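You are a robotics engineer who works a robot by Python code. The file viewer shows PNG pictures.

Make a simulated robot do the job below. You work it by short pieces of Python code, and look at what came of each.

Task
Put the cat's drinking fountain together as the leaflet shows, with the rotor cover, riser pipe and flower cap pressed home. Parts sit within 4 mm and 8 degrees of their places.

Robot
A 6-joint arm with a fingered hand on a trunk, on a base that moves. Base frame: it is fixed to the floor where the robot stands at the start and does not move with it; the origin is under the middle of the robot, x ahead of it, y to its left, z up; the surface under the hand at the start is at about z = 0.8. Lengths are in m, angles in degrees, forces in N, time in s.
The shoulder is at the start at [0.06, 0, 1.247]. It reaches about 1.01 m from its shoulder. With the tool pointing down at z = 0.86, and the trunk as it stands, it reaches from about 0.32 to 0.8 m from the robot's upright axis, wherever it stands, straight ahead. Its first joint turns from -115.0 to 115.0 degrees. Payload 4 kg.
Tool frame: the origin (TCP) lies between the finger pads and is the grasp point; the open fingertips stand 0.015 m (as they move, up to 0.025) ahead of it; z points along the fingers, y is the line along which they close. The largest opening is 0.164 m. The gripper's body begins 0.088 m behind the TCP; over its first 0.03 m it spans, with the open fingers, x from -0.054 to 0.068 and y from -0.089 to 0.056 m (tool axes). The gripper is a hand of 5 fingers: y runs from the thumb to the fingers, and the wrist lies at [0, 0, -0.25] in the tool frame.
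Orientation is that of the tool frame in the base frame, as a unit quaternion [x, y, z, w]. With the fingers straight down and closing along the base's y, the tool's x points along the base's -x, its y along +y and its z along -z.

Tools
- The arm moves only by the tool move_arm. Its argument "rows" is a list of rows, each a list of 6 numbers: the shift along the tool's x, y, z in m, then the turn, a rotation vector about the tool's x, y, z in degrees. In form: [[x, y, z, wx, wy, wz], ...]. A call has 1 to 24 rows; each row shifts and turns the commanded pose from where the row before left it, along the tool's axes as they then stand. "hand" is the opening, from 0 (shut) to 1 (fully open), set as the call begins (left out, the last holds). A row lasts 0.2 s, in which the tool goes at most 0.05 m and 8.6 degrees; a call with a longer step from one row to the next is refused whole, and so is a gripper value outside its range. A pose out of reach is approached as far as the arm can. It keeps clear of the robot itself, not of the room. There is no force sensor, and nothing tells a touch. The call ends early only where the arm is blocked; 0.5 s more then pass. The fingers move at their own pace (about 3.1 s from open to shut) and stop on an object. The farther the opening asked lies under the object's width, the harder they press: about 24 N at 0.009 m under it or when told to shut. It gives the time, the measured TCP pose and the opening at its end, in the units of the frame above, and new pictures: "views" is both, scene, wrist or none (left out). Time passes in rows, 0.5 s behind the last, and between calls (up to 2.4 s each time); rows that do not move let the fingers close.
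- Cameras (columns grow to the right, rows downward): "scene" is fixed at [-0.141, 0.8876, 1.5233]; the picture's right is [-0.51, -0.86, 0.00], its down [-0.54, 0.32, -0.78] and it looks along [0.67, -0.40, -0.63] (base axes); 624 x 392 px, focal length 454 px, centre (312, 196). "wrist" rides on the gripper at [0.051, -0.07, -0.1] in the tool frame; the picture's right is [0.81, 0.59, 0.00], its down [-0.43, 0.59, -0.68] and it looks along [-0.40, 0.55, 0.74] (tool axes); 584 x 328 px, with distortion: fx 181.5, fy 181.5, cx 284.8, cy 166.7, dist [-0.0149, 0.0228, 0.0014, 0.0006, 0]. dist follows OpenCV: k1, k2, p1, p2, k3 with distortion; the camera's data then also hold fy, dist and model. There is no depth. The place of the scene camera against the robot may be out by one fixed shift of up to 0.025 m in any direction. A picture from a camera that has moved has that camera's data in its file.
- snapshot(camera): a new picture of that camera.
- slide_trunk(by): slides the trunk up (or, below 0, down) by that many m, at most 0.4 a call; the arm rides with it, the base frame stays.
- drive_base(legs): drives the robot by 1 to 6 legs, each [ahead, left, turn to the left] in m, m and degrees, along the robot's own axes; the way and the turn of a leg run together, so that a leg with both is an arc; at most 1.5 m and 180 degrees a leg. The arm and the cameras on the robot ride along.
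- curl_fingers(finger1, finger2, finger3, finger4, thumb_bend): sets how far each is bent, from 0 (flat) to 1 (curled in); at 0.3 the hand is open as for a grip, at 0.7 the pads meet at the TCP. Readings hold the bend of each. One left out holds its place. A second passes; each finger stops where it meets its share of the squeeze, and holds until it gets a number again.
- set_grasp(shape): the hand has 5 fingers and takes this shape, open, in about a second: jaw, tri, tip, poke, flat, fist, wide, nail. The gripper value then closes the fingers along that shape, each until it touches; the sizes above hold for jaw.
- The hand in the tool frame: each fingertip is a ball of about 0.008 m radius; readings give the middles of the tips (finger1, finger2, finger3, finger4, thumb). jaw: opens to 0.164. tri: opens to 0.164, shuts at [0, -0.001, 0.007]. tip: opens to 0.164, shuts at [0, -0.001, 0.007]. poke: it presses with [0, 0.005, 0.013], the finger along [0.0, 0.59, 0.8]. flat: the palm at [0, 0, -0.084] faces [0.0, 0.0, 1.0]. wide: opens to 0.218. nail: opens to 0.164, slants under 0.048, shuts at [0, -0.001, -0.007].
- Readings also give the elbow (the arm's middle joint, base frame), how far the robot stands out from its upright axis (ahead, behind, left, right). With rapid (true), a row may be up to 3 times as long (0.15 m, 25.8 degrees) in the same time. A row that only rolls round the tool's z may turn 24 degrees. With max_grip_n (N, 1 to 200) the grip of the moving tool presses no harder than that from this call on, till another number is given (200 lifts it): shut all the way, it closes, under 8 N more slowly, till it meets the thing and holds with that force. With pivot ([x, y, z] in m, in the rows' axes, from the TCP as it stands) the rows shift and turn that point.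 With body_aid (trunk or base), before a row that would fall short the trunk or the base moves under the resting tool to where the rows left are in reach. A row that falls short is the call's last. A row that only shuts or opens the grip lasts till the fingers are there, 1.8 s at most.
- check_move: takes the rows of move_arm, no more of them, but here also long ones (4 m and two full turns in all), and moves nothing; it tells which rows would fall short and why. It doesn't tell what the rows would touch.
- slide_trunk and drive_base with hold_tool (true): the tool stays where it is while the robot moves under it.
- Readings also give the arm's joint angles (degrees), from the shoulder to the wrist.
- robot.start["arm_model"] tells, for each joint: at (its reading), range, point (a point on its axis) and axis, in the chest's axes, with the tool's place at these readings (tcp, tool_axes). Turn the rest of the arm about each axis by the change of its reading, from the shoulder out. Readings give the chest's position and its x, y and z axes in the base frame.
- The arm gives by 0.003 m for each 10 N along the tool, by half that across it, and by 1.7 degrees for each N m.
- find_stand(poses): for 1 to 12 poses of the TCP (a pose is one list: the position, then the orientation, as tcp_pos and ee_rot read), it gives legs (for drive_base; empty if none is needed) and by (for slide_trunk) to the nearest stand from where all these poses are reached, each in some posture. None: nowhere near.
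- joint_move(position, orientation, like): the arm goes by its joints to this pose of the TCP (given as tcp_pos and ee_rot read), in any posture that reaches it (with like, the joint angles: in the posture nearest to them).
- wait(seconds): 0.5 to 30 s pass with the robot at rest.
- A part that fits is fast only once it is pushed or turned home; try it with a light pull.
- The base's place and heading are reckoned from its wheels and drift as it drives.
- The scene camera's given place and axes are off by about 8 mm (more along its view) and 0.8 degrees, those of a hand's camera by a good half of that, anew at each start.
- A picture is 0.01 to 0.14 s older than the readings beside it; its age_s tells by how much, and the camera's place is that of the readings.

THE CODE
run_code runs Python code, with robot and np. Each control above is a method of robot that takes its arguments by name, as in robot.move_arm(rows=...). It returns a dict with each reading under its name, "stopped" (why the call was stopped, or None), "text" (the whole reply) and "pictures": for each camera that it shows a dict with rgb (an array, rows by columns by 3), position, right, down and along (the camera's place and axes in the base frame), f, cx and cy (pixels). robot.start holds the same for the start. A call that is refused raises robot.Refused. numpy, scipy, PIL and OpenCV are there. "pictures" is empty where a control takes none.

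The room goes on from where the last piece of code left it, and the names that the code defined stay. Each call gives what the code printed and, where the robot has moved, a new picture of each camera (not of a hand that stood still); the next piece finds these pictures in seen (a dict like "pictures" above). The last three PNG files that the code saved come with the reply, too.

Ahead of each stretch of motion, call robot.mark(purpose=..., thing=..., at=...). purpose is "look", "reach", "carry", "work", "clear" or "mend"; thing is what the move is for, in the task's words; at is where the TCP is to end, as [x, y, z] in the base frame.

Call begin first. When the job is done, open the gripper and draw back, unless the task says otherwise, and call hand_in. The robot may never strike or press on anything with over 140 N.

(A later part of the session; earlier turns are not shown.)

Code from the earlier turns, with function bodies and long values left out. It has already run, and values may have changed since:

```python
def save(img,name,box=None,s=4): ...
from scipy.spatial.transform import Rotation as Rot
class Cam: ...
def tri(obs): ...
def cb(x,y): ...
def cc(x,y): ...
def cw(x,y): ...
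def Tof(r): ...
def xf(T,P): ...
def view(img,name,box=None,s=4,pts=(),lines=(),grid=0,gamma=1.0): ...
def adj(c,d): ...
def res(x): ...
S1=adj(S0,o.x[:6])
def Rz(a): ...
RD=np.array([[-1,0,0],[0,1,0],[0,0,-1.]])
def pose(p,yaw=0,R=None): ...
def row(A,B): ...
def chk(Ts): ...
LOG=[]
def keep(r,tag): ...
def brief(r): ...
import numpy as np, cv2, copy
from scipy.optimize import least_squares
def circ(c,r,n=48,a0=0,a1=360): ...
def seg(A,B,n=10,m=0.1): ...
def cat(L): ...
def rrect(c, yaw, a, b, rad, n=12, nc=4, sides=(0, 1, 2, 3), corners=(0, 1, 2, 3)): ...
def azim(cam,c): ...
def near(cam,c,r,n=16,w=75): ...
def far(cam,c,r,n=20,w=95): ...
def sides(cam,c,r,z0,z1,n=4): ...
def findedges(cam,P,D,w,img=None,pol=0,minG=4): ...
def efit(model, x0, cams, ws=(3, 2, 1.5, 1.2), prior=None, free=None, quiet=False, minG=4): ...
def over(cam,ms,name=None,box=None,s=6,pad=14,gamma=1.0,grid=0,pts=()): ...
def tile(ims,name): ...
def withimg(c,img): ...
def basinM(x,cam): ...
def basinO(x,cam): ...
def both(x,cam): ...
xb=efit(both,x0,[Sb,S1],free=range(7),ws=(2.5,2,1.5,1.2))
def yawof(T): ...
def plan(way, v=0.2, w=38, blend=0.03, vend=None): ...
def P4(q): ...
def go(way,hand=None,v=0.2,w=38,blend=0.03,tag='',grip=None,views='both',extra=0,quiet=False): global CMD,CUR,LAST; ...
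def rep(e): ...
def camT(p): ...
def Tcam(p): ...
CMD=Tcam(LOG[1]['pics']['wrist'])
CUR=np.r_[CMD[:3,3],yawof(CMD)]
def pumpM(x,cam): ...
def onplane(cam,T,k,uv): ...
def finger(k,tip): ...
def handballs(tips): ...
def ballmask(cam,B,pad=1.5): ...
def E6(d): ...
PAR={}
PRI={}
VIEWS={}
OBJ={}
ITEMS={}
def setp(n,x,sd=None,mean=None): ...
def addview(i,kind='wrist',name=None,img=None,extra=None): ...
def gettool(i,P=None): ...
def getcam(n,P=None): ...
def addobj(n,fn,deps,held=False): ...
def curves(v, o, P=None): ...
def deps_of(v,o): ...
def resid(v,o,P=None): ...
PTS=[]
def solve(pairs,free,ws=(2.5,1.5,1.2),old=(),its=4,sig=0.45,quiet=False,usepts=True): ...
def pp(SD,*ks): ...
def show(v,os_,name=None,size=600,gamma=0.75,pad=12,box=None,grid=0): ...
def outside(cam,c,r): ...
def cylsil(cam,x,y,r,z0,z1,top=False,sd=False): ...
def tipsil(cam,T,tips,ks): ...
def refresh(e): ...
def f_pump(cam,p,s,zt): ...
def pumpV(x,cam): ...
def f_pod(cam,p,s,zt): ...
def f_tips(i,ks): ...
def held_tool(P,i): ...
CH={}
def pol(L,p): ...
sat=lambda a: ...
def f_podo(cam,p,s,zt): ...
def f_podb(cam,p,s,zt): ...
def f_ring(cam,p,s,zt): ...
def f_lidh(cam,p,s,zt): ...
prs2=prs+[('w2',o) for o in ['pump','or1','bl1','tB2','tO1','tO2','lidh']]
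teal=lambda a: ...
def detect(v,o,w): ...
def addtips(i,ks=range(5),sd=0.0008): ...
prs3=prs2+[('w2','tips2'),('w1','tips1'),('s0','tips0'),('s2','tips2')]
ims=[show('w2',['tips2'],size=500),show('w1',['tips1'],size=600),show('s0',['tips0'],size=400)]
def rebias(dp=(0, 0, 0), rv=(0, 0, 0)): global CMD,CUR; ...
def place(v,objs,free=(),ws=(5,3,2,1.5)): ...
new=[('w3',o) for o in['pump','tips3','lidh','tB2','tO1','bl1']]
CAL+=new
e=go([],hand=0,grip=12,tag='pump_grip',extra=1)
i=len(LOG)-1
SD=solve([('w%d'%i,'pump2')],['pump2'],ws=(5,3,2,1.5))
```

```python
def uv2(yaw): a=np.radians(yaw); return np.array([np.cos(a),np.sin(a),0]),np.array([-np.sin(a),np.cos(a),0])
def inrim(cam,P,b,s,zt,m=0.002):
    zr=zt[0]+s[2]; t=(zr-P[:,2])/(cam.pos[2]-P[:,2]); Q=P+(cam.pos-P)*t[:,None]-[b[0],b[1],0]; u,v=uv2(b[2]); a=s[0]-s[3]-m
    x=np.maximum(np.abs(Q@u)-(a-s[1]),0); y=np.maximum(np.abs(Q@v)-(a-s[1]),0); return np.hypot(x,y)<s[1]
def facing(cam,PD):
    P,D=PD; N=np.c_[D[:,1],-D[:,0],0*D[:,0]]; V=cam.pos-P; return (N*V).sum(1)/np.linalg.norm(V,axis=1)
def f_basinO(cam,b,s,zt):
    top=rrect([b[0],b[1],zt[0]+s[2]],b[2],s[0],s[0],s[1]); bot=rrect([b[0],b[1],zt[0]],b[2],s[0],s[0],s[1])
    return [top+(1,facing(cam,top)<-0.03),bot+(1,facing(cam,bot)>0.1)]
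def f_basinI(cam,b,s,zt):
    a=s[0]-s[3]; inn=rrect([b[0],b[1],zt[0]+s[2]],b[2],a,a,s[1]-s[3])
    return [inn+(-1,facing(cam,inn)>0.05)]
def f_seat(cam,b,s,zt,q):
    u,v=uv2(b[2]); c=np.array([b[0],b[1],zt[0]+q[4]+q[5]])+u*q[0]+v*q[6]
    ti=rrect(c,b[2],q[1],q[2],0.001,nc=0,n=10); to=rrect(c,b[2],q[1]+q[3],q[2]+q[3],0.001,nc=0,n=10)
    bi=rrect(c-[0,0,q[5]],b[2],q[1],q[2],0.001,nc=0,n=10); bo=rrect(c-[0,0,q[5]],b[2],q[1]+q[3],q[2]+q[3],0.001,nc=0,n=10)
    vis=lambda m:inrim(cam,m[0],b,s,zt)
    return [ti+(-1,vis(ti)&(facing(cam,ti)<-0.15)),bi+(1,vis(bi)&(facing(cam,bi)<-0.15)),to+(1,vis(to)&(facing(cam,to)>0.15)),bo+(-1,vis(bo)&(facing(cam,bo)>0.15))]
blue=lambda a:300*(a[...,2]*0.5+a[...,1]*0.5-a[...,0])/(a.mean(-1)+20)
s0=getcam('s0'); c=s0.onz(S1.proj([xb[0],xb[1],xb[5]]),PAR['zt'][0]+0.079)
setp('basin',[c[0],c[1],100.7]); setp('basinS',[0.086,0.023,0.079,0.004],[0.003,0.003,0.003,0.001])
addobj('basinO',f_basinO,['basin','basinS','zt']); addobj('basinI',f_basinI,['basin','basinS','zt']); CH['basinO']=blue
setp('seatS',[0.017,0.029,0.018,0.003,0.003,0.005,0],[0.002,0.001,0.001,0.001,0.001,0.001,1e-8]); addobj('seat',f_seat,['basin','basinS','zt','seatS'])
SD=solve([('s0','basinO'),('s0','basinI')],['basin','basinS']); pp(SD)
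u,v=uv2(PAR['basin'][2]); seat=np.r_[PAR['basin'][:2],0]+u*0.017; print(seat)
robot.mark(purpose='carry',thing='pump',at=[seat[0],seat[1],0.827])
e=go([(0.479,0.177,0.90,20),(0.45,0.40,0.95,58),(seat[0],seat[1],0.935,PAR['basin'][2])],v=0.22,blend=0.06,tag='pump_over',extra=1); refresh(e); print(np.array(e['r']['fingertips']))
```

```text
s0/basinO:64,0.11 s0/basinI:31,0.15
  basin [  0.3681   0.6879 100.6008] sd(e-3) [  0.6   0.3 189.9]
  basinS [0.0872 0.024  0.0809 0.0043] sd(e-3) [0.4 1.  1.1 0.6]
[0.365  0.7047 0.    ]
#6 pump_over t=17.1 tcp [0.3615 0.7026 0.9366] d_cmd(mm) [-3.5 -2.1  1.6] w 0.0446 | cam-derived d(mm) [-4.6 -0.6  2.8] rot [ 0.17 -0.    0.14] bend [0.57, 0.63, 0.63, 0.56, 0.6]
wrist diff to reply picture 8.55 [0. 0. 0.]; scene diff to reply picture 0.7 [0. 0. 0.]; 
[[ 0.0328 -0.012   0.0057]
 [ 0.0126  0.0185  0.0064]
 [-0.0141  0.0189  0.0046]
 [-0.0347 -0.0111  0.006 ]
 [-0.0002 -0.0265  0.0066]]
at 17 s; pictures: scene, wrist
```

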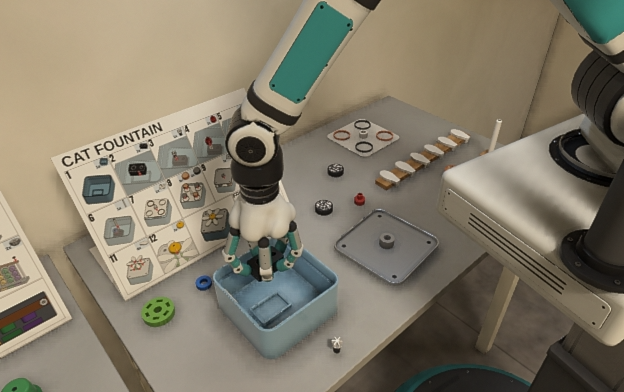

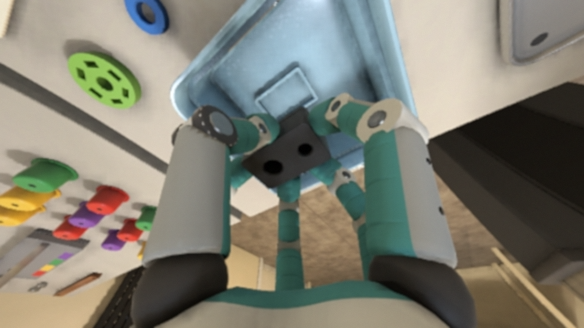

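```python
F4=np.eye(4); F4[:3,:3]=RD
def held_up(P,i): return gettool(i,P)@F4     # upright frame that rides on the tool: x=-tool x, y=tool y, z=-tool z
def f_pumpH(cam,p,s): return pumpV([p[0],p[1],p[2],s[0],s[1],p[3]-s[2],p[3],s[3],s[4],s[5],s[6]],cam)
setp('pumpH',[0.001,-0.003,0.5,0.0005],[0.01,0.01,10,0.0015]); addobj('pumpH',f_pumpH,['pumpH','pumpS'],held_up)
addview(6); addview(6,'scene'); addtips(6)
def f_disc(cam,p,s,zt): return pol(cylsil(cam,p[0],p[1],s[0],zt[0],zt[0]+s[1]),1)+[far(cam,(p[0],p[1],zt[0]+s[1]),s[2],10,60)+(0,),near(cam,(p[0],p[1],zt[0]+s[1]),s[2],10,60)+(0,)]
def f_disc0(cam,p,s,zt): return pol(cylsil(cam,p[0],p[1],s[0],zt[0],zt[0]+s[1]),1)
s0=getcam('s0'); z=PAR['zt'][0]
setp('sponge',s0.onz(cc(442,370)-0.5,z+0.009)[:2]); setp('spongeS',[0.018,0.009,0.008],0.003); addobj('sponge',f_disc0,['sponge','spongeS','zt']); CH['sponge']=lambda a:200*(a[...,2]-a[...,0])/(a.mean(-1)+40)
setp('hub',s0.onz(cc(168,538)-0.5,z+0.012)[:2]); setp('hubS',[0.03,0.012,0.007],0.003); addobj('hub',f_disc0,['hub','hubS','zt']); CH['hub']=lambda a:200*(a[...,1]-a[...,2])/(a.mean(-1)+40)
SD=solve([('s0','sponge'),('s0','hub'),('s0','seat')],['sponge','spongeS','hub','hubS','seatS']); pp(SD)
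tile([show('w6',['basinO','basinI','seat','sponge','hub'],size=1100),show('s0',['seat'],size=400)],'a.png')
new=[('s0',o) for o in ['sponge','hub','seat','basinO','basinI']]+[('w6',o) for o in ['sponge','hub','seat','basinO','basinI','pumpH']]+[('s6','tips6')]
SD=solve(new,'all',ws=(4,3,2,1.5),old=CAL)
pp(SD,'HE','SC','zt','basin','basinS','seatS','pumpH','pumpS','p6','sponge','spongeS','hub','hubS')
tile([show('w6',['basinO','basinI','seat','sponge','hub','pumpH'],size=1100),show('s6',['tips6','seat'],size=400)],'b.png')
```

```text
s0/sponge:34,0.03 s0/hub:34,0.06 s0/seat:71,0.12
  sponge [0.4939 0.7909] sd(e-3) [0.6 0.3]
  spongeS [0.0147 0.0082 0.008 ] sd(e-3) [0.4 1.3 3. ]
  hub [0.4698 0.8892] sd(e-3) [0.6 0.2]
  hubS [0.0291 0.0129 0.007 ] sd(e-3) [0.4 1.3 3. ]
  seatS [0.0171 0.0298 0.0191 0.0034 0.0038 0.007  0.    ] sd(e-3) [0.3 0.4 0.4 0.7 0.6 0.5 0. ]
s0/sponge:34,0.04 s0/hub:34,0.10 s0/seat:73,0.18 s0/basinO:64,0.11 s0/basinI:31,0.12 w6/sponge:8,0.66 w6/hub:18,0.53 w6/seat:35,0.23 w6/basinO:2,0.57 w6/basinI:0,0.00 w6/pumpH:40,0.13 s6/tips6:32,0.30
  HE [-0.0034  0.0001  0.0012  0.0035  0.0002 -0.0036] sd(e-3) [0.4 0.3 0.4 1.5 1.9 1.6]
  SC [-0.0037  0.0157 -0.0164  0.0085 -0.0137 -0.0011] sd(e-3) [1.7 1.5 1.7 1.3 1.3 1.7]
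  zt [0.8019] sd(e-3) [0.6]
  basin [  0.3665   0.6886 100.7781] sd(e-3) [  0.7   0.6 186.3]
  basinS [0.0875 0.0238 0.0801 0.0046] sd(e-3) [0.4 0.9 0.7 0.4]
  seatS [0.0187 0.0311 0.019  0.0046 0.0037 0.0074 0.    ] sd(e-3) [0.3 0.3 0.4 0.6 0.7 0.5 0. ]
  pumpH [ 0.0014 -0.0034  0.7512  0.0006] sd(e-3) [  0.4   0.4 422.5   0.6]
  pumpS [0.0289 0.0181 0.0229 0.0111 0.007  0.0168 0.0047] sd(e-3) [0.1 0.1 0.4 0.2 0.1 0.2 0.1]
  p6 [ 0.0003 -0.0002  0.0004  0.0007  0.      0.002 ] sd(e-3) [0.6 0.6 0.5 1.8 1.8 1.8]
  sponge [0.4912 0.792 ] sd(e-3) [0.9 0.8]
  spongeS [0.0146 0.0085 0.008 ] sd(e-3) [0.4 1.  3. ]
  hub [0.4661 0.8901] sd(e-3) [0.9 1. ]
  hubS [0.0287 0.0137 0.007 ] sd(e-3) [0.3 0.8 3. ]
at 17 s; pictures: a.png, b.png
```

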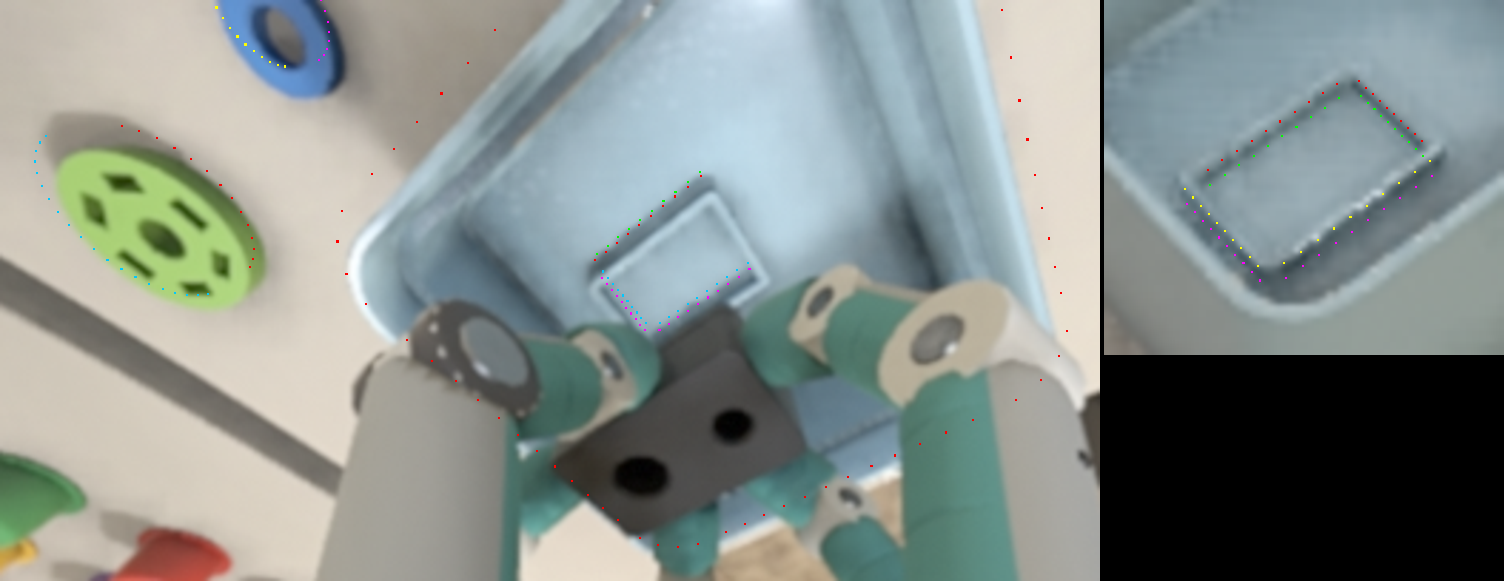

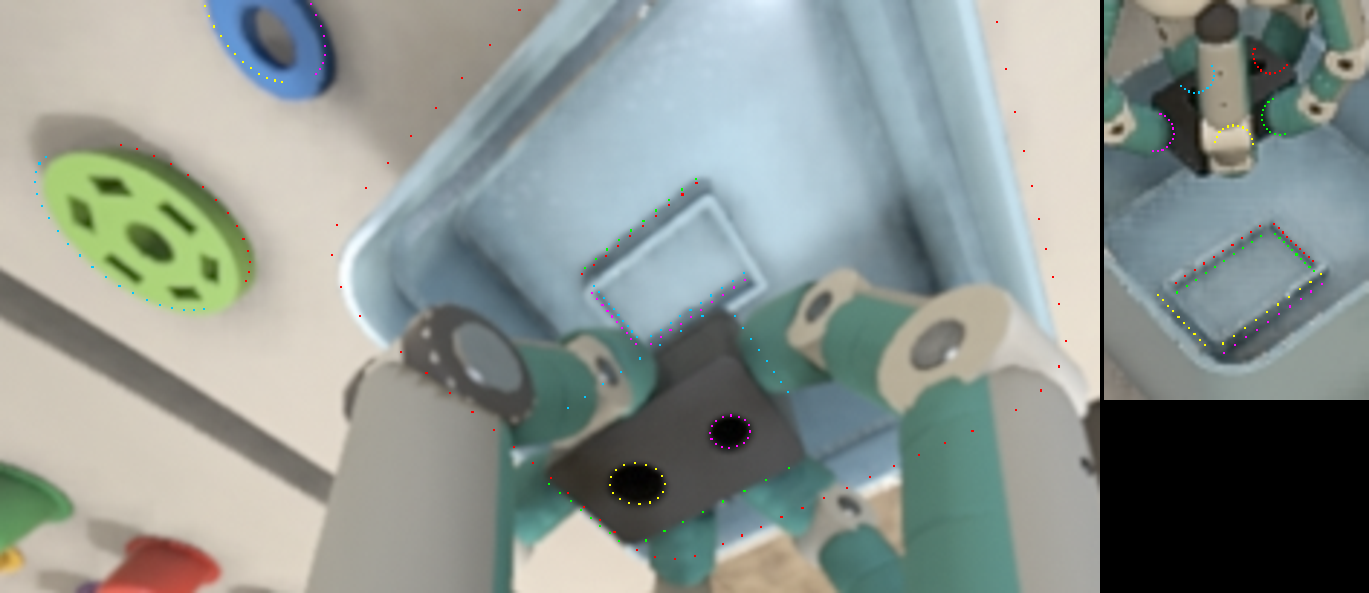

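```python
addtips(6,[1,3])
CH['basinO']=blue
PRI['p6'][1][:]=[0.0006]*3+[0.002]*3
# first shift the far-end things as a group, by the wrist view alone
sh=np.array([-0.006,0.003])
for k in('basin','sponge','hub'): PAR[k][:2]+=sh
SD=solve([('w6',o) for o in['basinO','sponge','hub']],['basin','sponge','hub'],ws=(8,6,4,2)); pp(SD)
SD=solve([('w6','seat')],['seatS'],ws=(3,2)); pp(SD)
show('w6',['basinO','basinI','seat','sponge','hub'],'a.png',size=1100)
new=[('w6',o) for o in ['sponge','hub','basinO','pumpH']]
old0=[('s0',o) for o in ['sponge','hub','basinO','basinI']]
SD=solve(new,'all',ws=(2,),old=CAL+old0,its=8)
new+=old0+[('s6','tips6')]
SD=solve(new+CAL,'all',ws=(2,1.5),quiet=True)
print(' '.join('%s/%s:%d,%.2f'%(v,o,len(r),np.median(np.abs(r)) if len(r) else 0) for v,o in new+CAL for r in [resid(v,o)]))
pp(SD,'HE','SC','zt','basin','basinS','pumpH','pumpS','p6','p0','sponge','spongeS','hub','hubS')
tile([show('w6',['basinO','basinI','seat','sponge','hub','pumpH'],size=1100),show('s6',['tips6','seat'],size=400)],'b.png')
```

```text
w6/basinO:25,0.19 w6/sponge:24,0.23 w6/hub:34,0.24
  basin [  0.3621   0.6906 100.9079] sd(e-3) [  0.1   0.1 201.1]
  sponge [0.487  0.7937] sd(e-3) [0.1 0.2]
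  hub [0.4641 0.8896] sd(e-3) [0.1 0.2]
w6/seat:40,0.20
  seatS [0.0178 0.0292 0.0195 0.0029 0.0038 0.0072 0.    ] sd(e-3) [0.9 0.9 0.4 0.5 0.8 0.6 0. ]
w6/sponge:24,0.13 w6/hub:34,0.08 w6/basinO:25,0.20 w6/pumpH:40,0.14
w6/sponge:23,0.12 w6/hub:34,0.07 w6/basinO:25,0.21 w6/pumpH:40,0.14 s0/sponge:34,0.14 s0/hub:34,0.10 s0/basinO:64,0.08 s0/basinI:31,0.17 s6/tips6:18,0.16 s0/pump:64,0.20 s0/or1:34,0.20 s0/or2:34,0.18 s0/bl1:34,0.10 s0/bl2:34,0.08 s0/tB1:64,0.09 s0/tB2:64,0.10 s0/tO1:64,0.07 s0/tO2:64,0.09 s0/lidh:40,0.07 w0/pump:64,0.11 w0/or1:34,0.24 w0/bl1:34,0.14 w0/bl2:34,0.08 w0/tB1:64,0.12 w0/tO1:46,0.11 w0/tO2:64,0.17 w0/lidh:7,0.07 w1/pump:64,0.10 w1/or1:34,0.15 w1/bl1:34,0.13 w1/bl2:34,0.09 w1/tB1:64,0.17 w1/tO1:47,0.13 w1/tO2:64,0.17 w1/lidh:7,0.11 w2/pump:63,0.17 w2/or1:34,0.24 w2/bl1:25,0.21 w2/tB2:64,0.24 w2/tO1:61,0.32 w2/tO2:6,0.17 w2/lidh:10,0.13 w2/tips2:50,0.20 w1/tips1:28,0.40 s0/tips0:60,0.12 s2/tips2:44,0.59 w3/pump:57,0.21 w3/tips3:49,0.19 w3/lidh:10,0.08 w3/tB2:37,0.14 w3/tO1:57,0.27 w3/bl1:0,0.00
  HE [-0.0039  0.0001  0.0012  0.0036  0.004  -0.007 ] sd(e-3) [0.3 0.3 0.4 1.5 1.7 1.6]
  SC [-0.009   0.0161 -0.0151  0.008  -0.0132  0.0033] sd(e-3) [1.8 1.4 1.6 1.3 1.3 1.7]
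  zt [0.801] sd(e-3) [0.6]
  basin [  0.3625   0.6906 101.126 ] sd(e-3) [  0.6   0.6 164.9]
  basinS [0.0872 0.0234 0.082  0.004 ] sd(e-3) [0.3 0.7 0.5 0.4]
  pumpH [ 0.0016 -0.0033  1.0479  0.0003] sd(e-3) [  0.4   0.4 420.8   0.6]
  pumpS [0.029  0.0182 0.023  0.0111 0.0071 0.0169 0.0047] sd(e-3) [0.1 0.1 0.4 0.2 0.1 0.2 0.1]
  p6 [ 0.0003 -0.0004  0.0003  0.0008 -0.0004  0.0011] sd(e-3) [0.6 0.6 0.4 1.7 1.8 1.7]
  p0 [ 0.0002  0.0024  0.0002  0.001  -0.0008 -0.0019] sd(e-3) [0.6 0.5 0.4 1.4 1.4 1.3]
  sponge [0.4872 0.7945] sd(e-3) [0.8 0.8]
  spongeS [0.015  0.0091 0.008 ] sd(e-3) [0.3 0.9 3. ]
  hub [0.4636 0.8927] sd(e-3) [0.9 1. ]
  hubS [0.0297 0.0113 0.007 ] sd(e-3) [0.2 0.6 3. ]
at 17 s; pictures: a.png, b.png
```

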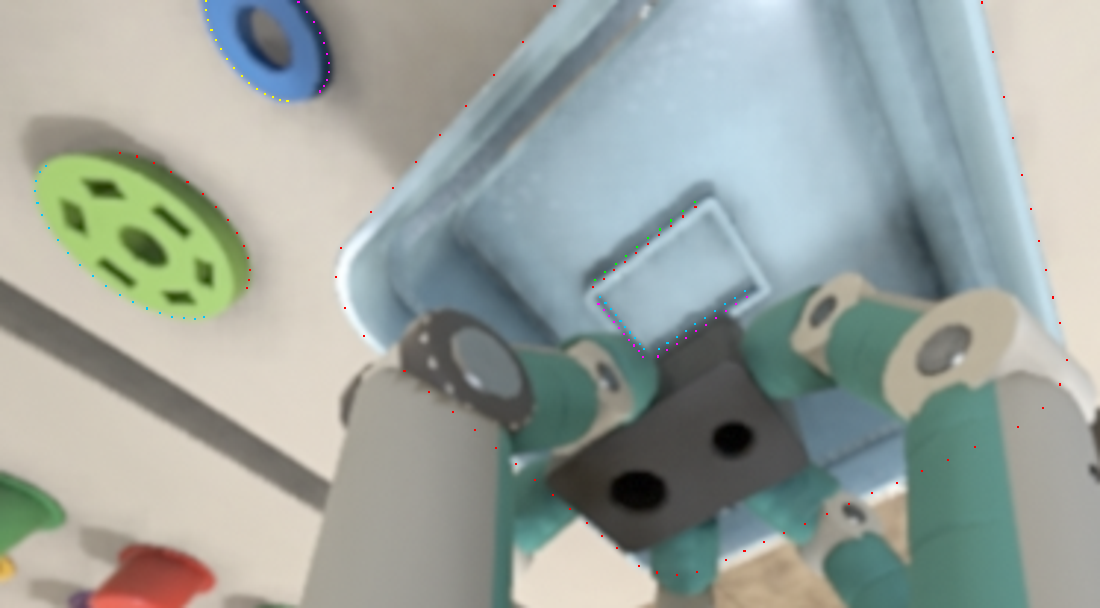

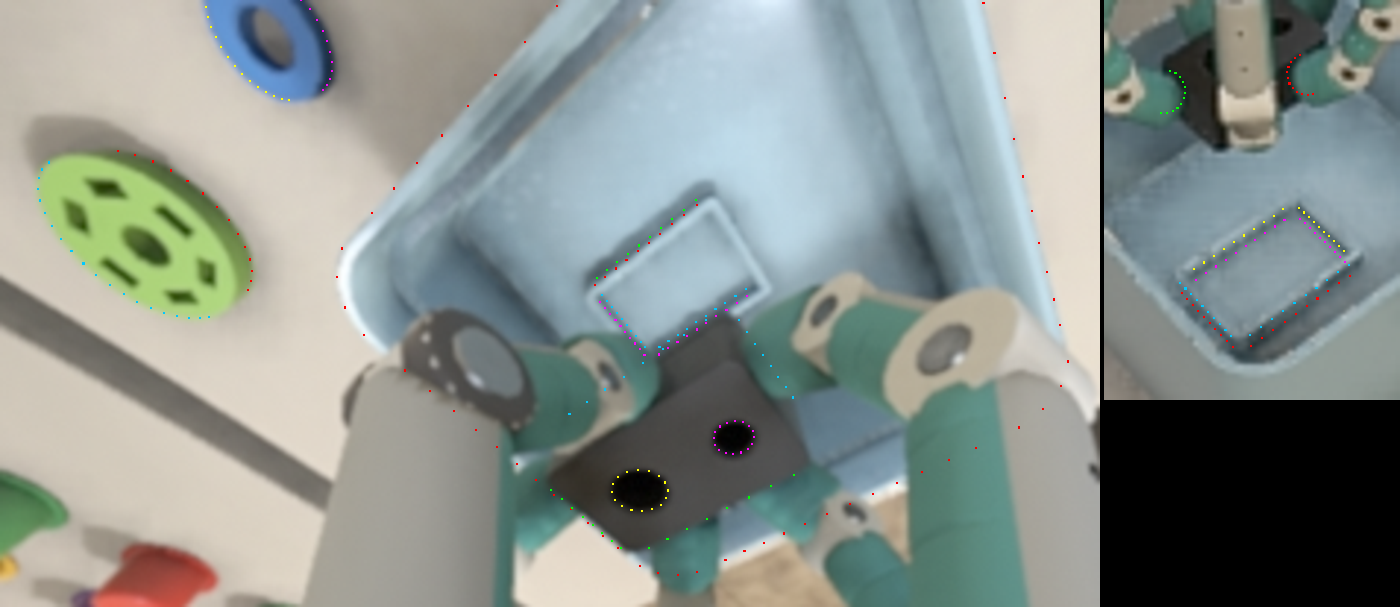

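```python
def f_seat(cam,b,s,zt,q):
    u,v=uv2(b[2]); c=np.array([b[0],b[1],zt[0]+q[4]+q[5]])+u*q[0]+v*q[6]
    ti=rrect(c,b[2],q[1],q[2],0.001,nc=0,n=10); to=rrect(c,b[2],q[1]+q[3],q[2]+q[3],0.001,nc=0,n=10)
    bi=rrect(c-[0,0,q[5]],b[2],q[1],q[2],0.001,nc=0,n=10); bo=rrect(c-[0,0,q[5]],b[2],q[1]+q[3],q[2]+q[3],0.001,nc=0,n=10)
    vis=lambda m:inrim(cam,m[0],b,s,zt)
    if cam.kind=='wrist': return [ti+(-1,vis(ti)),to+(1,vis(to)),bo+(-1,vis(bo)&(facing(cam,bo)>0.15))]
    return [ti+(-1,vis(ti)&(facing(cam,ti)<-0.15)),bi+(1,vis(bi)&(facing(cam,bi)<-0.15)),to+(1,vis(to)&(facing(cam,to)>0.15)),bo+(-1,vis(bo)&(facing(cam,bo)>0.15))]
addobj('seat',f_seat,['basin','basinS','zt','seatS'])
def maskheld(v,P):
    c=getcam(v); uv=c.proj(xf(gettool(VIEWS[v]['log'])@F4,P)); m=np.zeros(c.rgb.shape[:2],np.uint8); cv2.fillConvexPoly(m,cv2.convexHull(np.round(uv).astype(np.int32)),1)
    return cv2.dilate(m,np.ones((5,5),np.uint8))>0
pumpbox=np.array([[sx*0.029+0.0016,sy*0.018-0.0033,z] for sx in(-1,1) for sy in(-1,1) for z in(0,-0.023)])
XM={}
def detect(v,o,w):
    c,M=curves(v,o); img=CH[o](np.asarray(c.rgb,float)) if o in CH else None
    if o.startswith('tips'): c.mask=None
    elif v in XM and not OBJ[o][2]: c.mask=c.mask|XM[v]
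    ITEMS[(v,o)]=[findedges(c,m[0],m[1],w,img=img,pol=(m[2] if len(m)>2 else 0)) for m in M]
    for m,E in zip(M,ITEMS[(v,o)]):
        if len(m)>3: E[2][:]&=m[3]
XM['w6']=maskheld('w6',pumpbox)
CAL=[p for p in CAL+new if p not in [('s2','tips2'),('w3','bl1')]]
PRI['seatS'][1][6]=0.001
new=[('w6','seat'),('s0','seat'),('w6','basinO')]
SD=solve(new,['seatS'],ws=(2.5,2,1.5)); pp(SD)
SD=solve(new,'all',ws=(1.5,),old=CAL); CAL=list(dict.fromkeys(CAL+new)); pp(SD,'HE','zt','basin','basinS','seatS','pumpH','p6')
show('w6',['seat'],'a.png',size=600)
# raw chain of commands, and the rigid offset between it and the readings
for e in LOG[2:]: e['raw']=e['cmd'].copy()
A=LOG[2]['cmd'].copy(); A[:3,3]+=(-0.001,0,-0.0003); A[:3,:3]=Rot.from_rotvec((-0.05,-0.07,-0.05),degrees=True).as_matrix()@A[:3,:3]; LOG[2]['raw']=A
BIAS=np.eye(4); CH0=2
def fitbias(idx=None,apply=True):
    global BIAS,CMD,CUR
    for e in LOG[CH0:]:
        if 'cmd' in e and 'raw' not in e: e['raw']=np.linalg.inv(BIAS)@e['cmd']
    es=[e for e in LOG[CH0:] if 'raw' in e and not e.get('contact')] if idx is None else [LOG[i] for i in idx]
    def res(d):
        R=[]
        for e in es:
            C=E6(d)@e['raw']; Ms=[Tof(e['r'])]+([Tcam(e['pics']['wrist'])] if 'wrist' in e['pics'] else [])
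            for M in Ms: R.append(np.r_[(M[:3,3]-C[:3,3])/0.0008,Rot.from_matrix(M[:3,:3]@C[:3,:3].T).as_rotvec()/0.002])
        return np.concatenate(R)
    o=least_squares(res,np.zeros(6),loss='soft_l1',x_scale=1e-3); B=E6(o.x); r=res(o.x).reshape(-1,6)
    if apply:
        CMD=B@np.linalg.inv(BIAS)@CMD; BIAS=B; y=yawof(CMD); CUR=np.r_[CMD[:3,3],CUR[3]+((y-CUR[3]+180)%360-180)]
    return r[:,:3]*0.8,np.degrees(r[:,3:]*0.002)
a,b=fitbias(); print(np.c_[a,b].round(2)); print(CUR,gettool(6)[:3,3],yawof(gettool(6)))
```

```text
w6/seat:51,0.15 s0/seat:72,0.09 w6/basinO:22,0.17
  seatS [0.0173 0.0298 0.0192 0.0036 0.005  0.0076 0.0006] sd(e-3) [0.1 0.2 0.2 0.2 0.4 0.5 0.2]
w6/seat:51,0.15 s0/seat:73,0.09 w6/basinO:22,0.15
  HE [-0.004   0.0001  0.0012  0.003   0.0044 -0.0077] sd(e-3) [0.3 0.3 0.4 1.5 1.7 1.6]
  zt [0.8011] sd(e-3) [0.6]
  basin [  0.3625   0.6906 101.2296] sd(e-3) [  0.6   0.6 158.9]
  basinS [0.0873 0.0232 0.0815 0.0042] sd(e-3) [0.3 0.7 0.5 0.4]
  seatS [0.0173 0.0298 0.0192 0.0036 0.0047 0.0076 0.0006] sd(e-3) [0.2 0.2 0.2 0.2 0.5 0.5 0.2]
  pumpH [ 0.0016 -0.0033  1.107   0.0004] sd(e-3) [  0.4   0.4 420.    0.6]
  p6 [ 0.0004 -0.0004  0.0002  0.0007 -0.0004  0.0007] sd(e-3) [0.6 0.6 0.5 1.7 1.8 1.6]
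[[ 0.95  0.47 -0.9   0.03 -0.   -0.05]
 [ 0.65  1.39  0.52 -0.09 -0.03 -0.14]
 [ 1.37 -1.73 -2.21 -0.02 -0.07 -0.27]
 [ 1.62  0.89 -1.39 -0.18  0.01 -0.24]
 [-0.25 -0.65 -0.31 -0.15  0.03  0.  ]
 [-0.25 -0.45 -0.11 -0.15  0.03  0.  ]
 [-0.9   0.14  1.04 -0.08  0.01 -0.02]
 [-1.34 -0.98  0.97  0.14 -0.1   0.03]
 [-2.41  0.48  2.17  0.13  0.04  0.06]]
[  0.3628   0.7036   0.9356 100.6818] [0.3615 0.703  0.937 ] 100.69836817211262
at 17 s; pictures: a.png
```

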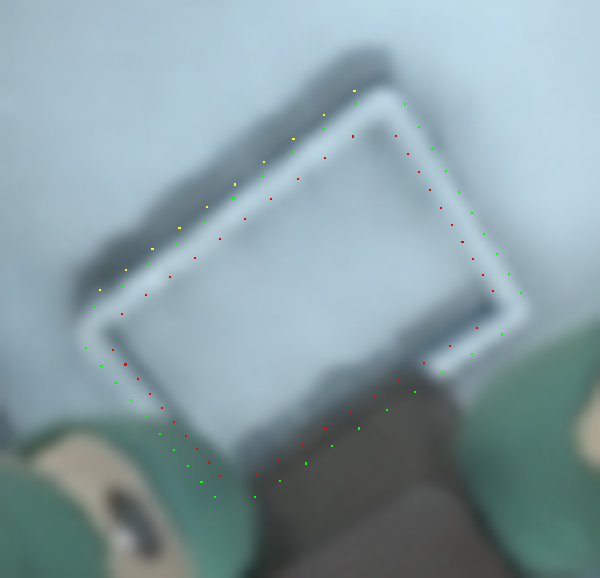

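```python
e=LOG[6]; T=gettool(6); s6=getcam('s6'); w6=getcam('w6')
J=[finger(k,e['r']['fingertips'][k]) for k in range(5)]
for j in J: print(np.c_[np.hypot(j[:,0],j[:,1]),j[:,2]].round(4).tolist())
i1=view(s6.rgb,None,(210,195,345,335),7,pts=s6.proj(xf(T,np.concatenate(J))),gamma=0.7,grid=10)
b=PAR['basin']; zt=PAR['zt'][0]
L=[rrect([b[0],b[1],zt+z],b[2],a,a,a-0.064,n=12,nc=4) for a,z in[(0.083,0.0815),(0.083,0.062),(0.079,0.062),(0.083,0.0045)]]
i2=over(w6,L,box=(160,0,430,150),s=5,gamma=1.3); i2.save('b.png')
i3=over(getcam('s0'),L,box=(205,228,345,335),s=5.5,gamma=1.0); tile([i1,i3],'a.png')
```

```text
[[0.046, -0.086], [0.0603, -0.036], [0.0489, -0.004], [0.0349, 0.0057]]
[[0.046, -0.086], [0.0506, -0.0342], [0.0363, -0.0034], [0.0224, 0.0064]]
[[0.046, -0.086], [0.0532, -0.0345], [0.0383, -0.0039], [0.0236, 0.0046]]
[[0.046, -0.086], [0.061, -0.0362], [0.0502, -0.004], [0.0364, 0.006]]
[[0.046, -0.086], [0.0536, -0.0346], [0.0403, -0.0033], [0.0265, 0.0066]]
at 17 s; pictures: b.png, a.png
```

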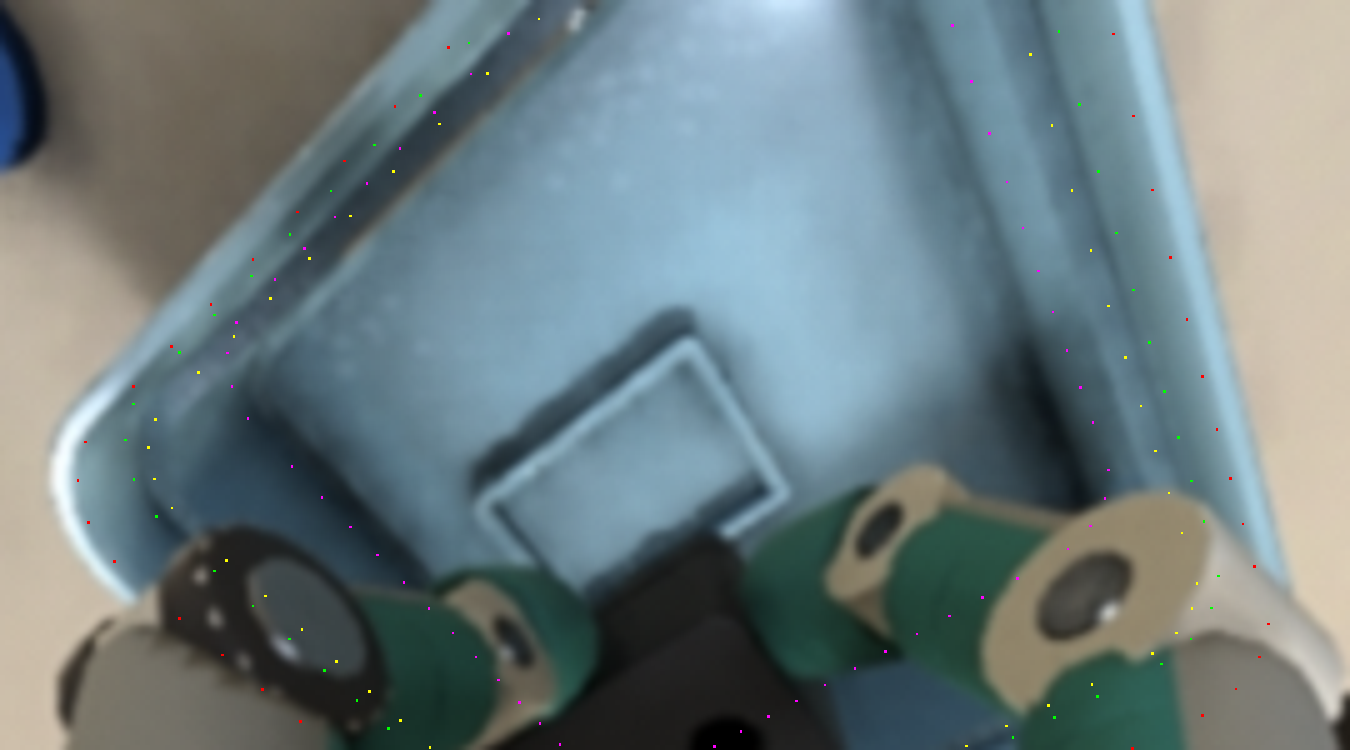

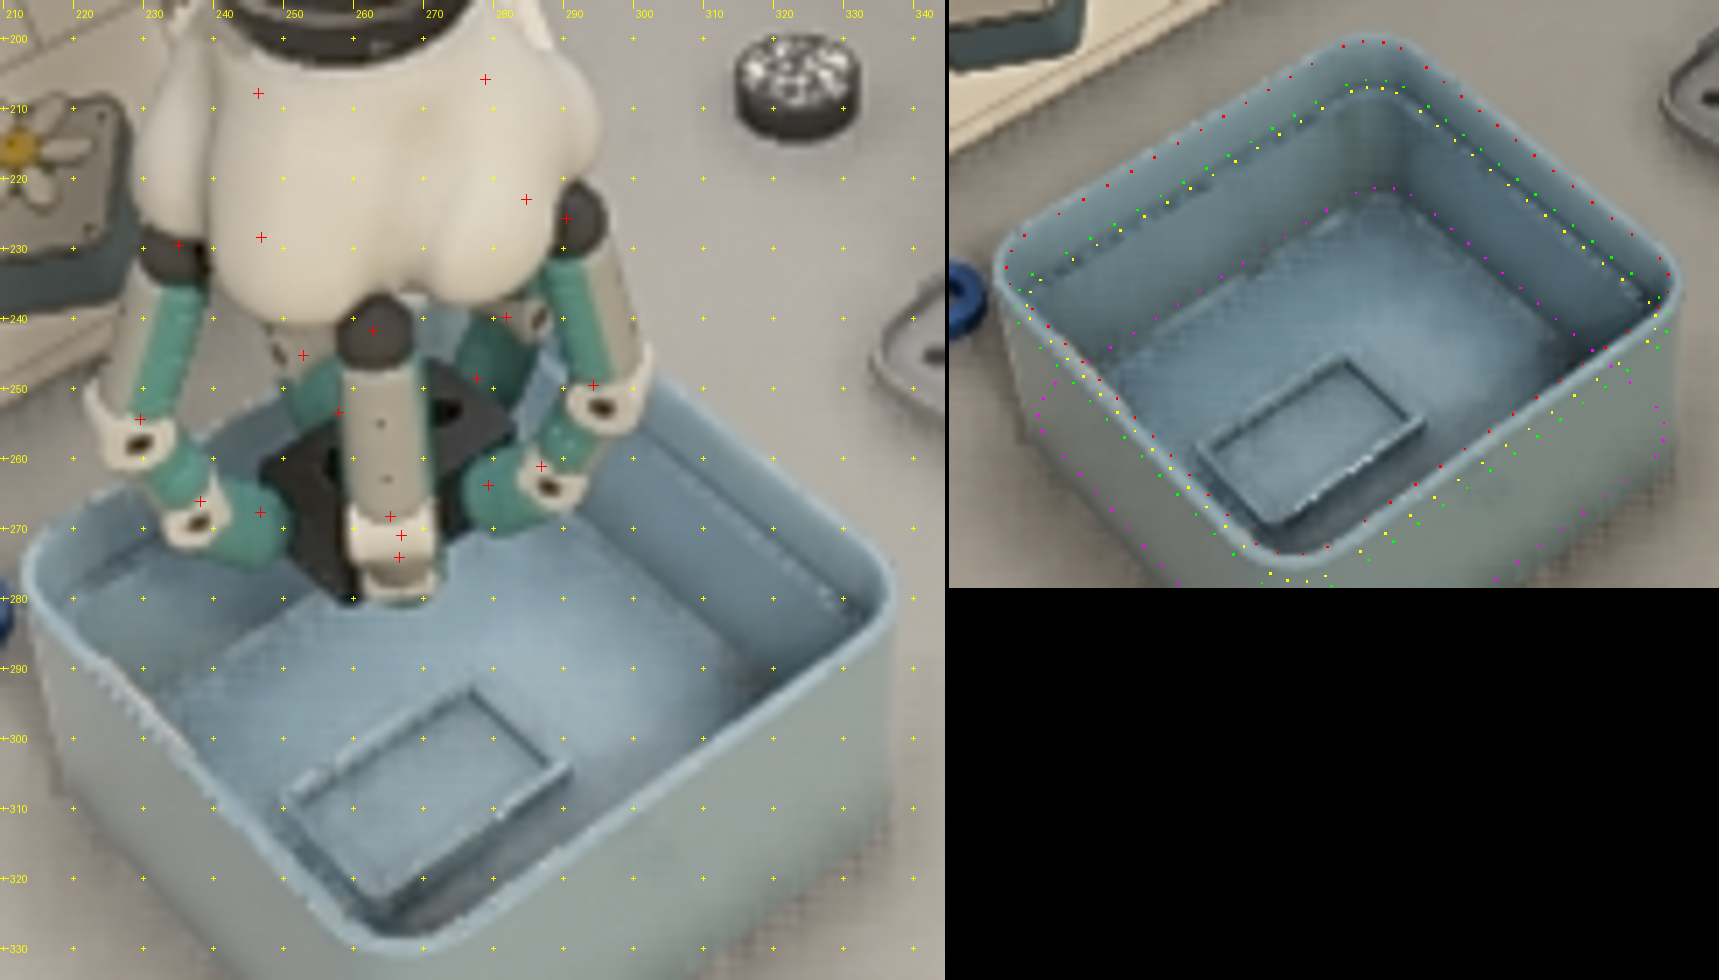

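```python
def P4(q): return pose(q[:3],R=Rot.from_rotvec([q[4],q[5],0],degrees=True).as_matrix()@Rz(q[3])@RD)
def q6(p): return np.r_[np.asarray(p,float),np.zeros(6-len(p))]
def plan(way,v=0.2,w=38,blend=0.03):
    W=np.array([q6(CUR)]+[q6(p) for p in way],float); pts=[W[0]]
    for i in range(1,len(W)-1):
        a=W[i-1]-W[i]; b=W[i+1]-W[i]; la=np.linalg.norm(a[:3])+1e-9; lb=np.linalg.norm(b[:3])+1e-9
        A=W[i]+a*min(0.5,blend/la); B=W[i]+b*min(0.5,blend/lb)
        for t in np.linspace(0,1,9): pts.append((1-t)**2*A+2*t*(1-t)*W[i]+t*t*B)
    pts.append(W[-1]); pts=np.array(pts)
    d=np.diff(pts,axis=0); L=np.r_[0,np.cumsum(np.maximum(np.linalg.norm(d[:,:3],axis=1)/v,np.linalg.norm(d[:,3:],axis=1)/w)+1e-9)]
    n=int(np.ceil(L[-1]/0.2))
    if n>=3: wt=np.r_[0.5,np.ones(n-2),0.7,0.3] if L[-1]/0.2<=n-0.5 else np.r_[0.5,np.ones(n-1),0.7,0.3]
    else: wt=np.ones(max(n,1))
    s=np.cumsum(wt)/wt.sum()*L[-1]
    return np.stack([np.interp(s,L,pts[:,k]) for k in range(6)],1)
CUR=q6(CUR)
_fb=fitbias
def fitbias(idx=None,apply=True):
    global CUR
    t=CUR[4:].copy(); y=CUR[3]; out=_fb(idx,apply); CUR=np.r_[CUR[:3],y,t]; return out
def go(way,hand=None,v=0.2,w=38,blend=0.03,tag='',grip=None,views='both',extra=0,quiet=False):
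    global CUR,CMD,LAST
    Q=plan(way,v,w,blend) if len(way) else np.array([CUR])
    Q=list(Q)+[Q[-1]]*extra
    for i in range(0,len(Q),24):
        rows=[];A=CMD
        for q in Q[i:i+24]:
            B=P4(q) if len(way) else CMD; rows.append([float(x) for x in row(A,B)] if len(way) else [0.0]*6); A=B
        kw={}
        if hand is not None: kw['hand']=float(hand)
        if grip is not None: kw['max_grip_n']=grip
        r=robot.move_arm(rows=rows,views=views if i+24>=len(Q) else 'none',**kw)
        CMD=A; CUR=np.array(Q[i:i+24][-1]); LAST=r
        if r['stopped']: print('STOPPED',r['text']); break
    e=keep(r,tag); e['cmd']=CMD.copy(); e['raw']=np.linalg.inv(BIAS)@CMD
    if not quiet: rep(e)
    return e
def refresh(e,n=3):
    for k in ('wrist','scene'):
        s=[robot.snapshot(camera=k)['pictures'][k] for _ in range(n)]
        p=dict(s[-1]); p['rgb']=np.mean([x['rgb'].astype(float) for x in s],0); e['pics'][k]=p
def tcp_for(target,ph,yaw,tilt=(0,0)):
    # TCP pose that puts the point ph (upright hand frame) at target
    R=Rot.from_rotvec([*tilt,0],degrees=True).as_matrix()@Rz(yaw); return np.r_[np.asarray(target)-R@np.asarray(ph),yaw,tilt]
b=PAR['basin']; u,v=uv2(b[2]); zf=PAR['zt'][0]+0.0045
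seat=np.r_[b[:2],zf]+u*0.0176+v*0.0003
ph=np.r_[PAR['pumpH'][:2],PAR['pumpH'][3]-0.023]; tl=tuple(-5*v[:2])
q1=tcp_for(seat+[0,0,0.05]-u*0.002,ph,b[2]-1.0,tl); q2=tcp_for(seat+[0,0,0.016],ph,b[2]-1.0,tl); print(q2)
e=go([q1,q2],v=0.08,tag='pump_pre',extra=1); refresh(e)
i=len(LOG)-1; addview(i); addview(i,'scene'); XM['w%d'%i]=maskheld('w%d'%i,pumpbox)
tile([show('w%d'%i,['seat','pumpH'],size=700),show('s%d'%i,['seat','pumpH'],size=700,pad=25)],'a.png')
```

```text
[  0.3561   0.7037   0.844  100.2296   4.9043   0.9737]
#7 pump_pre t=19.2 tcp [0.3568 0.7039 0.844 ] d_cmd(mm) [0.7 0.2 0. ] w 0.0446 | cam-derived d(mm) [0.3 1.2 1.6] rot [-0.07  0.04  0.05] bend [0.57, 0.63, 0.63, 0.56, 0.6]
at 19 s; pictures: scene, wrist, a.png
```

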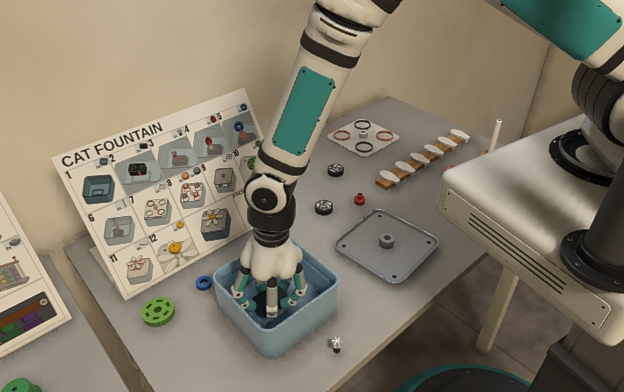

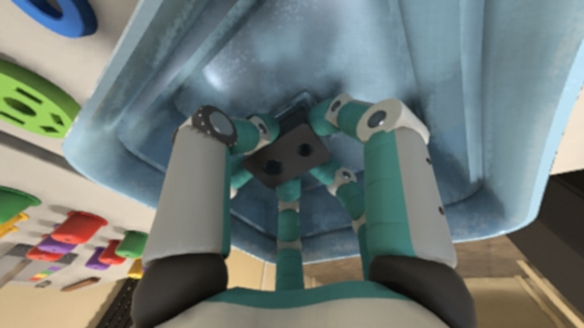

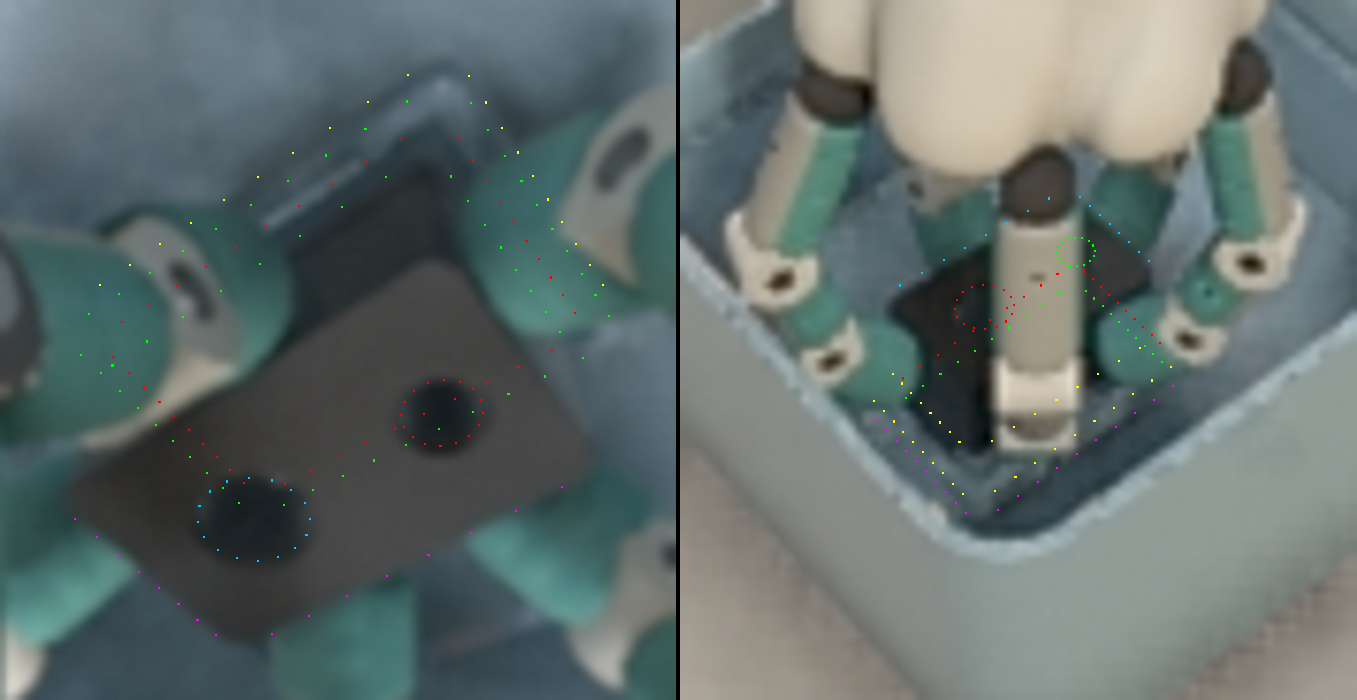

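```python
def f_basinO(cam,b,s,zt):
    n=24 if cam.kind=='wrist' else 12
    top=rrect([b[0],b[1],zt[0]+s[2]],b[2],s[0],s[0],s[1],n=n,nc=n//3); bot=rrect([b[0],b[1],zt[0]],b[2],s[0],s[0],s[1])
    return [top+(1,facing(cam,top)<-0.03),bot+(1,facing(cam,bot)>0.1)]
addobj('basinO',f_basinO,['basin','basinS','zt']); detect('w6','basinO',1.5)
new=[('w7',o) for o in['basinO','hub','sponge','pumpH']]+[('s7','pumpH')]
SD=solve(new,['p7'],ws=(4,2))
SD=solve(new+[('w7','seat')],'all',ws=(2,1.5),old=CAL); CAL+=new
pp(SD,'HE','SC','zt','basin','basinS','seatS','pumpH','p6','p7')
def relseat(i):
    b=PAR['basin']; u,v=uv2(b[2]); T=gettool(i)@F4; P=xf(T,np.r_[PAR['pumpH'][:2],PAR['pumpH'][3]-PAR['pumpS'][2]]); d=P-np.r_[b[:2],PAR['zt'][0]+PAR['seatS'][4]]-u*PAR['seatS'][0]-v*PAR['seatS'][6]
    print('pump bottom rel seat (u,v,z) mm',np.round([d@u*1e3,d@v*1e3,d[2]*1e3],1),'yaw',np.degrees(np.arctan2(T[1,0],T[0,0]))+PAR['pumpH'][2]-b[2]); return d
d=relseat(7)
tile([show('w7',['basinO','seat','hub','sponge'],size=1300)],'a.png')
```

```text
w7/basinO:51,0.37 w7/hub:16,0.64 w7/sponge:16,0.42 w7/pumpH:32,0.72 s7/pumpH:8,0.45
w7/basinO:52,0.21 w7/hub:17,0.11 w7/sponge:16,0.16 w7/pumpH:26,0.41 s7/pumpH:9,0.17 w7/seat:7,0.23
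  HE [-0.0037  0.0003  0.0015  0.0044  0.0023 -0.0079] sd(e-3) [0.3 0.3 0.4 1.3 1.5 1.4]
  SC [-0.0085  0.0159 -0.0155  0.0079 -0.0135  0.0032] sd(e-3) [1.5 1.2 1.6 1.2 1.2 1.5]
  zt [0.801] sd(e-3) [0.5]
  basin [  0.3624   0.6906 101.2546] sd(e-3) [  0.5   0.5 118.9]
  basinS [0.0867 0.0218 0.083  0.0035] sd(e-3) [0.2 0.4 0.3 0.3]
  seatS [0.0173 0.0298 0.0192 0.0036 0.0054 0.0079 0.0006] sd(e-3) [0.2 0.2 0.2 0.2 0.5 0.5 0.2]
  pumpH [ 0.002  -0.0026  0.7156 -0.0004] sd(e-3) [  0.3   0.3 365.    0.5]
  p6 [ 0.0003  0.      0.      0.0007 -0.0002  0.0026] sd(e-3) [0.4 0.4 0.4 1.4 1.6 1.3]
  p7 [ 0.0001 -0.0004  0.0001  0.0023 -0.0012 -0.0019] sd(e-3) [0.4 0.4 0.4 1.3 1.3 1.4]
pump bottom rel seat (u,v,z) mm [ 1.  -0.4 14.9] yaw -0.16040280476136104
at 19 s; pictures: a.png
```

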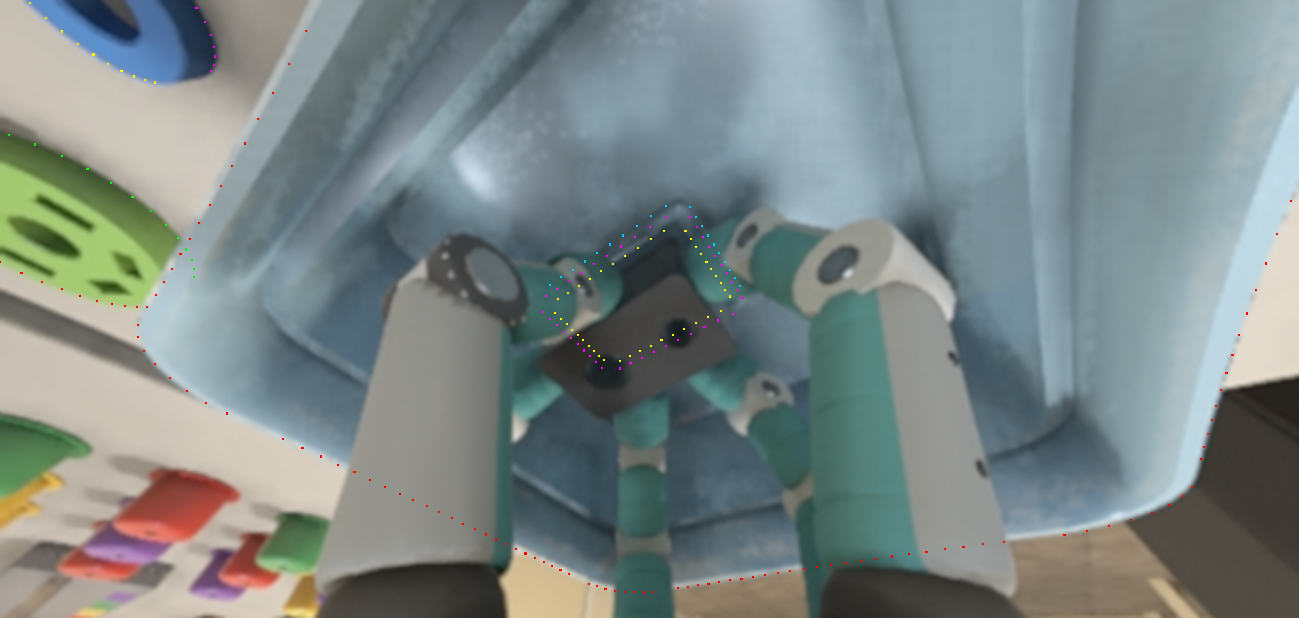

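```python
b=PAR['basin']; u,v=uv2(b[2])
def shift(d,dyaw=0): return CUR+np.r_[d,dyaw,0,0]
e=go([shift(-u*0.0007+v*0.0004+[0,0,-0.0118])],v=0.03,tag='pump_in',extra=1); refresh(e)
i=len(LOG)-1; addview(i); addview(i,'scene'); XM['w%d'%i]=maskheld('w%d'%i,pumpbox); print(np.array(e['r']['fingertips']))
SD=solve([('w8',o) for o in['basinO','sponge']],['p8'],ws=(4,2,1.5)); pp(SD); relseat(8)
tile([show('w%d'%i,['seat','pumpH'],size=700),show('s%d'%i,['seat','pumpH','basinO'],size=700,pad=5)],'a.png')
```

```text
#8 pump_in t=19.9 tcp [0.3576 0.7044 0.8333] d_cmd(mm) [1.7 1.5 1.1] w 0.0449 | cam-derived d(mm) [-0.2  1.8  3.5] rot [-0.05  0.   -0.08] bend [0.57, 0.63, 0.63, 0.56, 0.6]
[[ 0.0328 -0.012   0.0057]
 [ 0.0142  0.0193  0.0058]
 [-0.0149  0.019   0.0054]
 [-0.0347 -0.0111  0.006 ]
 [-0.0002 -0.0265  0.0066]]
w8/basinO:50,0.26 w8/sponge:15,0.15
  p8 [ 0.0007 -0.0003  0.0001  0.003   0.0003 -0.0026] sd(e-3) [0.1 0.  0.  0.7 1.1 0.6]
pump bottom rel seat (u,v,z) mm [ 0.7 -0.6  4.9] yaw -0.23891759252310862
at 20 s; pictures: scene, wrist, a.png
```

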